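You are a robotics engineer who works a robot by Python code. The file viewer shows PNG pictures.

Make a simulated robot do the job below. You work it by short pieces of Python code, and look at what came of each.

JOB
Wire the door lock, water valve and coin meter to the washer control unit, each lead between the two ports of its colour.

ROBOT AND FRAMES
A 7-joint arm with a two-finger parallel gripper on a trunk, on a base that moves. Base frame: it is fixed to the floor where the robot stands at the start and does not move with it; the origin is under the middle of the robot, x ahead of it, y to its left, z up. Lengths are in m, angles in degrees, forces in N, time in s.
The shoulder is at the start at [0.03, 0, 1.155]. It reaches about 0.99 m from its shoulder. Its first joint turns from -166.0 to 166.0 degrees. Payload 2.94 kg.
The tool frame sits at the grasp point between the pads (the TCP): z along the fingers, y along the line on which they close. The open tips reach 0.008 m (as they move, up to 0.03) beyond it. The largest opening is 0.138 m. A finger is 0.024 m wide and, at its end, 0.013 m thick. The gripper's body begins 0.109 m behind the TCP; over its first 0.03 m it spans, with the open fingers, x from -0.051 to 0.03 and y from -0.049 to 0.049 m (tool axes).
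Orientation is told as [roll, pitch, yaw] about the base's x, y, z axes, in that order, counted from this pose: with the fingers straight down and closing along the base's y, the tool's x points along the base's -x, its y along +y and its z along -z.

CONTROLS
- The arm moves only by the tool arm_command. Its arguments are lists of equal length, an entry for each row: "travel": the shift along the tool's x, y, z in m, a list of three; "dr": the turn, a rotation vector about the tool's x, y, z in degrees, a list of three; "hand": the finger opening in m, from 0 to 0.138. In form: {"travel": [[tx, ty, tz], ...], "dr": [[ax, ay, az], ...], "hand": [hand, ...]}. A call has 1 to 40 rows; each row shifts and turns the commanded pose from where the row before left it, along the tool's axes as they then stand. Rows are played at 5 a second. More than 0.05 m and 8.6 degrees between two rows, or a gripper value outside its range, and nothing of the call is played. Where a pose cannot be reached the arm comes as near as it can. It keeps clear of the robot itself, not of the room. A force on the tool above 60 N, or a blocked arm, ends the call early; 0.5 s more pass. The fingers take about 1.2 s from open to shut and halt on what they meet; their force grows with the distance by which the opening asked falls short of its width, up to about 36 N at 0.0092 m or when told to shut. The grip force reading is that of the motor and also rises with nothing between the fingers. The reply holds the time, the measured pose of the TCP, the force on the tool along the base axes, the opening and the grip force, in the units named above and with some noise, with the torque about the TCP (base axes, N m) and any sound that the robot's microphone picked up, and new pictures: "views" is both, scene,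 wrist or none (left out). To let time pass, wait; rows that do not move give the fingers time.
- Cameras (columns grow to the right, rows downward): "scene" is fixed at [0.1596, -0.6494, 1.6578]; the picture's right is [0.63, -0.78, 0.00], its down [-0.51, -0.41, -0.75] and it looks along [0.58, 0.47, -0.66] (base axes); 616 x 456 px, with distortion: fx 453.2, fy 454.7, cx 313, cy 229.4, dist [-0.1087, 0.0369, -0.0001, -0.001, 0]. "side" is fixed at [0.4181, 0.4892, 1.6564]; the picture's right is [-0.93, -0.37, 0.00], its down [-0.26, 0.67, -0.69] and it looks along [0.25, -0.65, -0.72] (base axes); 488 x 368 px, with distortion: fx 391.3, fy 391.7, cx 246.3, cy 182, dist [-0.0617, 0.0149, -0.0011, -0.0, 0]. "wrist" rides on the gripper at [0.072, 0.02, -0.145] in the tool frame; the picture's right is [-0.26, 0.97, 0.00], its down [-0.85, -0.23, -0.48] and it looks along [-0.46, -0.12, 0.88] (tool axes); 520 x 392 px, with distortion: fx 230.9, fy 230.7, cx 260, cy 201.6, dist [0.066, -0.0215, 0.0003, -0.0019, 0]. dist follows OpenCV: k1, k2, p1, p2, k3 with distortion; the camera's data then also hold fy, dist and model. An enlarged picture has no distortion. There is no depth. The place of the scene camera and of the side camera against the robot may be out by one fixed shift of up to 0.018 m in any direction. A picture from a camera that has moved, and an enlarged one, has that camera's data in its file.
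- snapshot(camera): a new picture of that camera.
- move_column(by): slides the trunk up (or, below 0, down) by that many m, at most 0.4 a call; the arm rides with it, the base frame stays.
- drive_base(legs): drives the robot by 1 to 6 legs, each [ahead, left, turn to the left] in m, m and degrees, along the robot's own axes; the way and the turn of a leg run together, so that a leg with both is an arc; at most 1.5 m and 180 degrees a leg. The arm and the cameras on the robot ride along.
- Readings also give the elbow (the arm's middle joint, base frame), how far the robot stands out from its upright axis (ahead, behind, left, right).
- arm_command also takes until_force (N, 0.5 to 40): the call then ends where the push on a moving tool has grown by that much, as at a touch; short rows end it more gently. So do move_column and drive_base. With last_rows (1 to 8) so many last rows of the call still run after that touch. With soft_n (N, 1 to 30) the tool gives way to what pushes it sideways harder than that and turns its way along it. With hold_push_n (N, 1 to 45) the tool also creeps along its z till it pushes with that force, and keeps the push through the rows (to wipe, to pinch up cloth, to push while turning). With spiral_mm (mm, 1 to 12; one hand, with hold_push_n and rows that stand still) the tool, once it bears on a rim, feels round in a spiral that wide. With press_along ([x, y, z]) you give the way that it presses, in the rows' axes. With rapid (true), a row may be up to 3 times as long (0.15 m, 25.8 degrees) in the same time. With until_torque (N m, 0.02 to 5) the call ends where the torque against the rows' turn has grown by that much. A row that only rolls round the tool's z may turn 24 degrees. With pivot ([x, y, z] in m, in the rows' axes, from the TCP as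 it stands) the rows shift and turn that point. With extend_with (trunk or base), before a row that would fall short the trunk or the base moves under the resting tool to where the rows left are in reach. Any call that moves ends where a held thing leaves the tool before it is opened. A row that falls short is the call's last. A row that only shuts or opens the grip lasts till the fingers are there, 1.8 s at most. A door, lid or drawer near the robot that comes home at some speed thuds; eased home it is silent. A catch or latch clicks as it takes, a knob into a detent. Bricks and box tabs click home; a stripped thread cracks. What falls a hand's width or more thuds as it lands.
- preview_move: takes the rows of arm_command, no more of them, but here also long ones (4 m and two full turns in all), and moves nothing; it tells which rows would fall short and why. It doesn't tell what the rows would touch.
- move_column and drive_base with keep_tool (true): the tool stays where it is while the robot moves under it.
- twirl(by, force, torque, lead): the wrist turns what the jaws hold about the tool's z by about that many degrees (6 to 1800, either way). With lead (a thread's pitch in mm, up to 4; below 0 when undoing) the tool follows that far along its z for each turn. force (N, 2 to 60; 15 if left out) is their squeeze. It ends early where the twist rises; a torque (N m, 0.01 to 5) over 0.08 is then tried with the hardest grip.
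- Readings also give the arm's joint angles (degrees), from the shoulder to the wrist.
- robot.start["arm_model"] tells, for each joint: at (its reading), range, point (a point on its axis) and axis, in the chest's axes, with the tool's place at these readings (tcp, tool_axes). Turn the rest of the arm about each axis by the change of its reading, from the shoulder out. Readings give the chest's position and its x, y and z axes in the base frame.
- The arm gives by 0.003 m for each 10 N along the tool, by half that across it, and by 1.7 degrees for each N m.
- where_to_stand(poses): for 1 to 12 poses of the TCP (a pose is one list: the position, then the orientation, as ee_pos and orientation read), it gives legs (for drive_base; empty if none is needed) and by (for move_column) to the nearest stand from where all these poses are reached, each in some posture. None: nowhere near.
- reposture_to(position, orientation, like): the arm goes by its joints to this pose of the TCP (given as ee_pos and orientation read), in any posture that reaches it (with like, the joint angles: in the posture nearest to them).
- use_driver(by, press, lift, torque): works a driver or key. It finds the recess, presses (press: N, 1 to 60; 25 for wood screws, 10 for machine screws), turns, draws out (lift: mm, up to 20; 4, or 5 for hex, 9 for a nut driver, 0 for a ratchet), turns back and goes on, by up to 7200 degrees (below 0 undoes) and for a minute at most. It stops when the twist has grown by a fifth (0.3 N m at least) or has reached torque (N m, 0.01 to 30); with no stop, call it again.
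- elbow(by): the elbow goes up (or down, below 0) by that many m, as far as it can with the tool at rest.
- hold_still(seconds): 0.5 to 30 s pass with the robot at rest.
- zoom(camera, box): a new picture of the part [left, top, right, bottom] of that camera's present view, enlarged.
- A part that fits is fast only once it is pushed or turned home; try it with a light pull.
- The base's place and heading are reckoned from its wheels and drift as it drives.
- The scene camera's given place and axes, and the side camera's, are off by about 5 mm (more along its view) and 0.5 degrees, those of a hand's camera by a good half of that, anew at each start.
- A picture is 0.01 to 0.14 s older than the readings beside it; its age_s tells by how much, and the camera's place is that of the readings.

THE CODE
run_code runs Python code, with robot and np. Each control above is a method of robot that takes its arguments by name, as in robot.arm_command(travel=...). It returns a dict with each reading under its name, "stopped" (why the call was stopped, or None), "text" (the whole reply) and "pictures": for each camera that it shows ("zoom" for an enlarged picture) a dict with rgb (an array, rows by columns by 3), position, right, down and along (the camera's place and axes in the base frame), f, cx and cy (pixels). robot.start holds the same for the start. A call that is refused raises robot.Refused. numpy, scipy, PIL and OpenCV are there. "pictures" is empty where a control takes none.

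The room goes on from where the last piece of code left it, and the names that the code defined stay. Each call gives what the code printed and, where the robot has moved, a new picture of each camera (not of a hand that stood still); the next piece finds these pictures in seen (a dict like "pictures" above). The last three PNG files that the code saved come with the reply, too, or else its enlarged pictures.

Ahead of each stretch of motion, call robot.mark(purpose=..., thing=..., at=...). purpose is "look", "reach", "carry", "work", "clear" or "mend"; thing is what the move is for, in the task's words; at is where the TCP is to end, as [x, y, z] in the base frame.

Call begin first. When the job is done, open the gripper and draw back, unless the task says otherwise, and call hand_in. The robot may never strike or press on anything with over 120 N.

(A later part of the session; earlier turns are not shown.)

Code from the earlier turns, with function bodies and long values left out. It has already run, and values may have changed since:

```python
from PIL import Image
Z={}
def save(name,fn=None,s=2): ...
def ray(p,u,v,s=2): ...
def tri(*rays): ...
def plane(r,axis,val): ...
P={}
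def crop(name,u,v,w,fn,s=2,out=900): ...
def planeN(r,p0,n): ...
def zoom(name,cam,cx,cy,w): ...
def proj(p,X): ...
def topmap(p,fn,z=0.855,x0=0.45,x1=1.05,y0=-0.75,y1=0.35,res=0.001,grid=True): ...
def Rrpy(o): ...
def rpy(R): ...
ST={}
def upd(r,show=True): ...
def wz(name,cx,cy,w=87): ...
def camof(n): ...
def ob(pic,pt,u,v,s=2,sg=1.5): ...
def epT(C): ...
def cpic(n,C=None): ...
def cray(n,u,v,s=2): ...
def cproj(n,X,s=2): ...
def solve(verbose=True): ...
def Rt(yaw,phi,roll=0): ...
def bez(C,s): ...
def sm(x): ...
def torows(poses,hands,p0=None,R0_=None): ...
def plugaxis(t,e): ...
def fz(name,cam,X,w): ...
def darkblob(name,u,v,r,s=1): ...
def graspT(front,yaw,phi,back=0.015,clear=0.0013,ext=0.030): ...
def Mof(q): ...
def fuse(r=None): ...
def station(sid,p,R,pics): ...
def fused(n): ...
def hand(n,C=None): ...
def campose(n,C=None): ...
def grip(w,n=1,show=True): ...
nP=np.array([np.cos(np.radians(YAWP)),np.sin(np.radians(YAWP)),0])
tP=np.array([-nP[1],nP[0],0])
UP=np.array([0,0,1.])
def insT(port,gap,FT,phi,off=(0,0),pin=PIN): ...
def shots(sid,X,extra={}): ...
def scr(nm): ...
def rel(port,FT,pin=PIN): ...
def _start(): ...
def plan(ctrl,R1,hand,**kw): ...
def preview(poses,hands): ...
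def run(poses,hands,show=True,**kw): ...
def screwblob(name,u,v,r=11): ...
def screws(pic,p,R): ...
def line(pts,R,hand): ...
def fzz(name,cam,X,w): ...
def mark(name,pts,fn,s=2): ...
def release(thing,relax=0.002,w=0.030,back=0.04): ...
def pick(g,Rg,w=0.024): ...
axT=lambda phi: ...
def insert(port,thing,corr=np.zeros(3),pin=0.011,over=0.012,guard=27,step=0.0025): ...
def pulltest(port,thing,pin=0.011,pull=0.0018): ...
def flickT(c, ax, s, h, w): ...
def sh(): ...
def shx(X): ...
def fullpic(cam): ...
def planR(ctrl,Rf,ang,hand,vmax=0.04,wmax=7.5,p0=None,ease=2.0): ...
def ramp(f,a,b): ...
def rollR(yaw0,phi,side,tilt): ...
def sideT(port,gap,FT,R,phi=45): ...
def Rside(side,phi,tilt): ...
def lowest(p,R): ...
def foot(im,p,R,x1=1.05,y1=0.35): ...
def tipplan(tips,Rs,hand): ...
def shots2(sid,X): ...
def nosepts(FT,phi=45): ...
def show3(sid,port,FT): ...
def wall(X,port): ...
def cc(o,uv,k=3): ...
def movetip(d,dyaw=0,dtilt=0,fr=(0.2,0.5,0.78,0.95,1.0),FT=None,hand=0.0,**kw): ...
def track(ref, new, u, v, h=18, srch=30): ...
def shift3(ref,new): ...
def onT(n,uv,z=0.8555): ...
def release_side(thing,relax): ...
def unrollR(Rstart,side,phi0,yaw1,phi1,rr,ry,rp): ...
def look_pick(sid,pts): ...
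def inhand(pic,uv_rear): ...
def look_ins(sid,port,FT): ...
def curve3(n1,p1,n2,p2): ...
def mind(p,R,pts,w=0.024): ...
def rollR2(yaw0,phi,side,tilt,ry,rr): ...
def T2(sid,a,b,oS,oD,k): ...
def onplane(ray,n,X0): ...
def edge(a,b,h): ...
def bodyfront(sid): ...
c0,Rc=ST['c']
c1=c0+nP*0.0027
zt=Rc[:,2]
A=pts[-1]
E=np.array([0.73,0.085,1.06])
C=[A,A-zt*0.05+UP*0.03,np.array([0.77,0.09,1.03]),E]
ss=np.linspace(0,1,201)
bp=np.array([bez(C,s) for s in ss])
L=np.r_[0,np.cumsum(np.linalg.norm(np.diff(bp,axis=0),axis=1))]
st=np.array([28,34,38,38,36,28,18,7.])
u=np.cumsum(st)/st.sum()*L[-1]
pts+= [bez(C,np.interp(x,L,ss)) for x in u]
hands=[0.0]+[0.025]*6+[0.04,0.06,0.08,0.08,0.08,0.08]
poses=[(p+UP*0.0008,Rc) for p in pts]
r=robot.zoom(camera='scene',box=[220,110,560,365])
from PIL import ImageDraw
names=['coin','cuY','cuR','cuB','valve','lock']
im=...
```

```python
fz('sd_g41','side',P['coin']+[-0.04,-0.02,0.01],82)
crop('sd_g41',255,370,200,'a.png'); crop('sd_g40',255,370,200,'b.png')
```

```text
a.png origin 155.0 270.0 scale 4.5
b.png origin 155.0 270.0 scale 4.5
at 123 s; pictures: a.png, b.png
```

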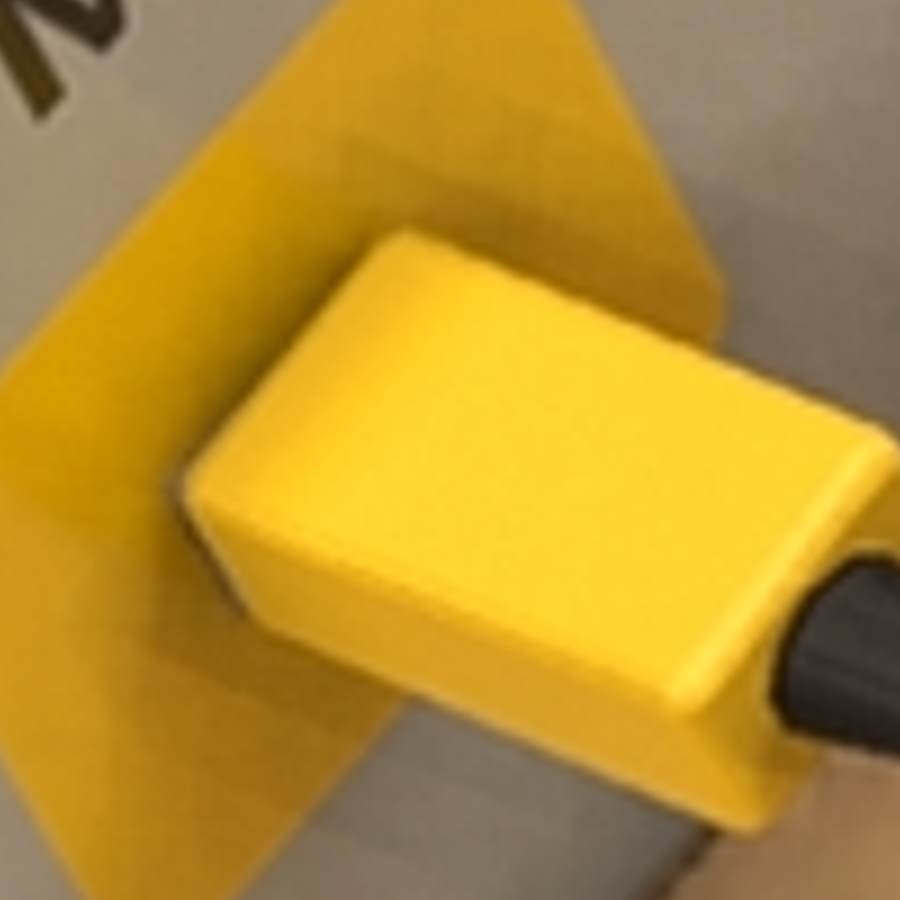

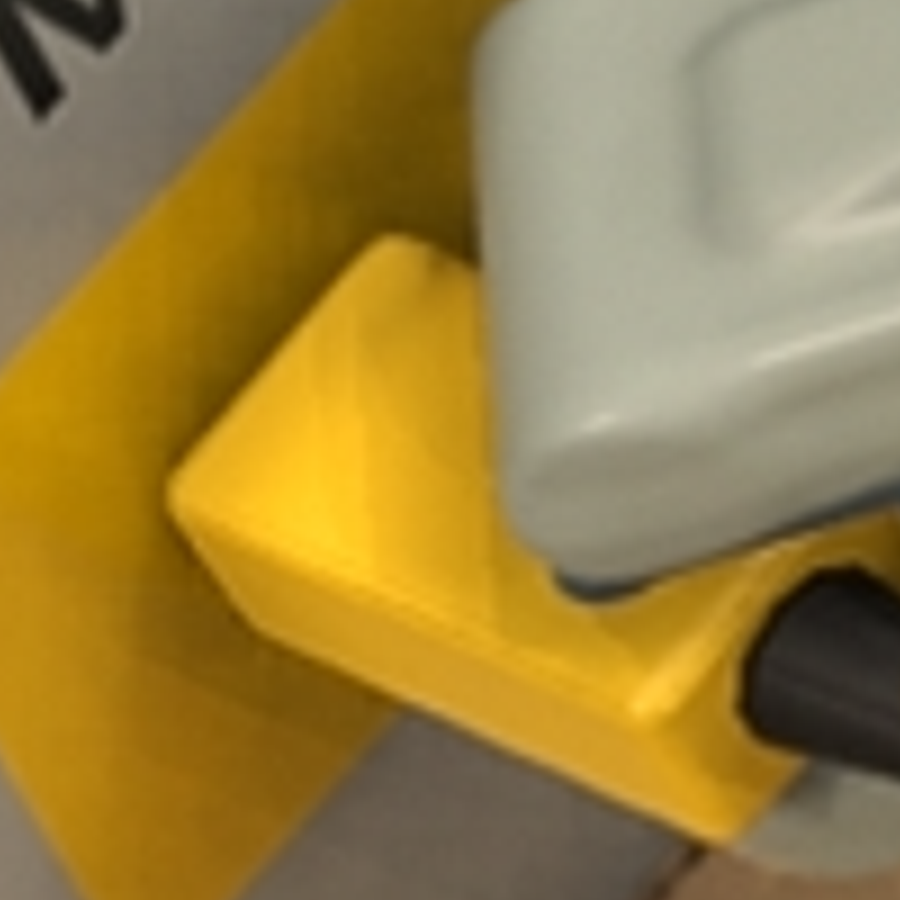

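```python
sheet=Image.new('RGB',(1200,1200)); OO={}
for i,n in enumerate(['coin','cuY']):
    for j,pre in enumerate(['sc_','sd_']):
        uv=cproj(pre+'fin'+n,P[n]-nP*0.012); ww=240
        o=(uv[0]-ww/2,uv[1]-ww/2); OO[pre+n]=o
        im=Image.fromarray(Z[pre+'fin'+n]['rgb']).resize((900,900),Image.BICUBIC,box=(o[0]/2,o[1]/2,(o[0]+ww)/2,(o[1]+ww)/2))
        im.save('/tmp/%s%s.png'%(pre,n))
for n,fn in (('coin','a.png'),('cuY','b.png')):
    s=Image.new('RGB',(1800,900)); s.paste(Image.open('/tmp/sc_%s.png'%n),(0,0)); s.paste(Image.open('/tmp/sd_%s.png'%n),(900,0)); s.resize((1200,600),Image.LANCZOS).save(fn)
```

```text
at 123 s; pictures: sd_cuY.png, a.png, b.png
```

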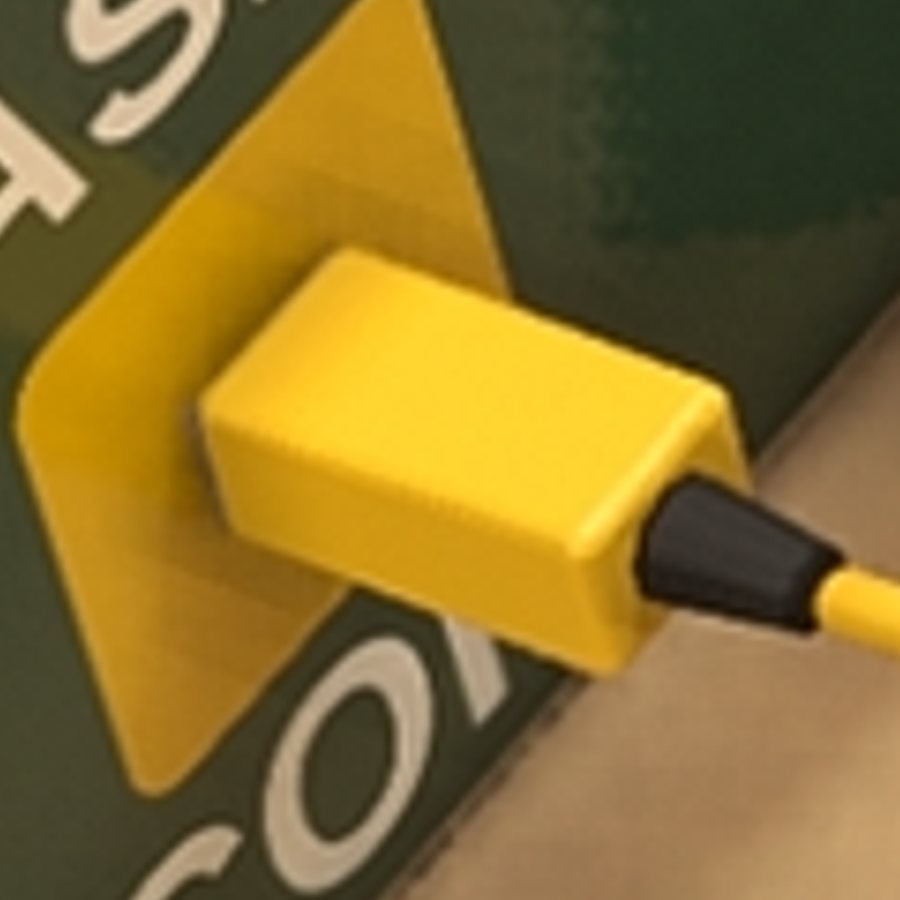

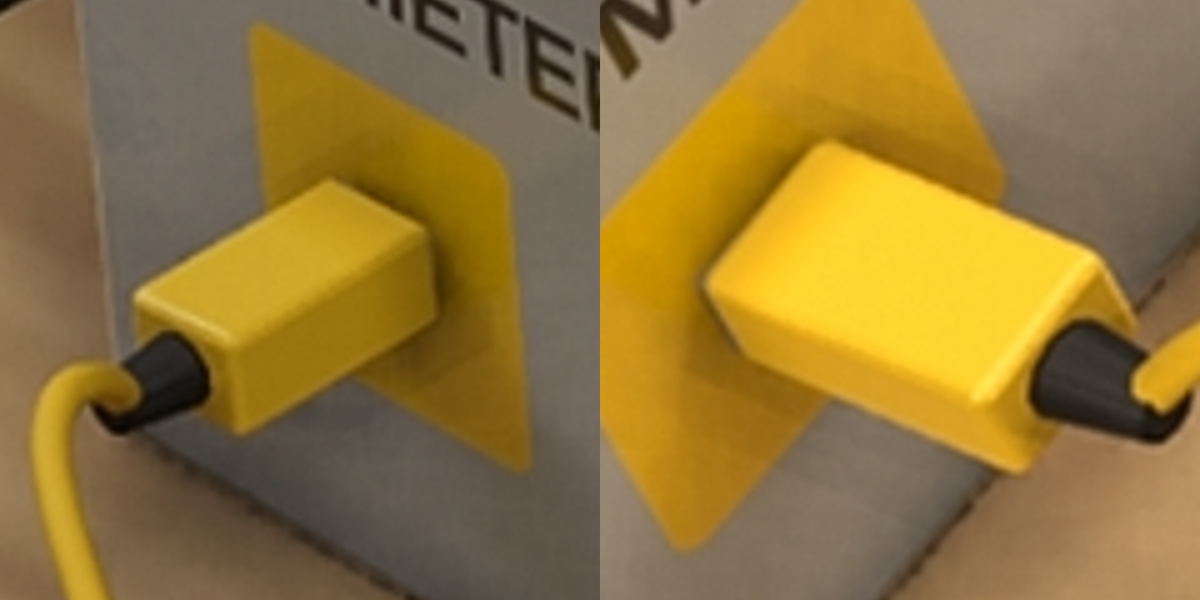

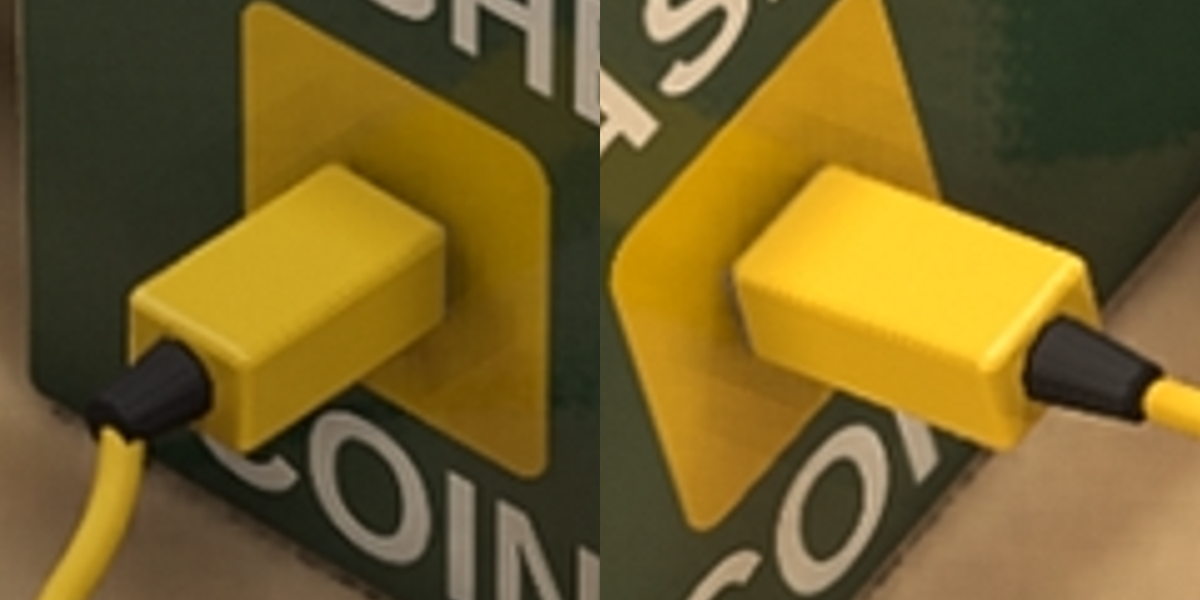

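Request:
hand_in()

```text
Handed in.
```

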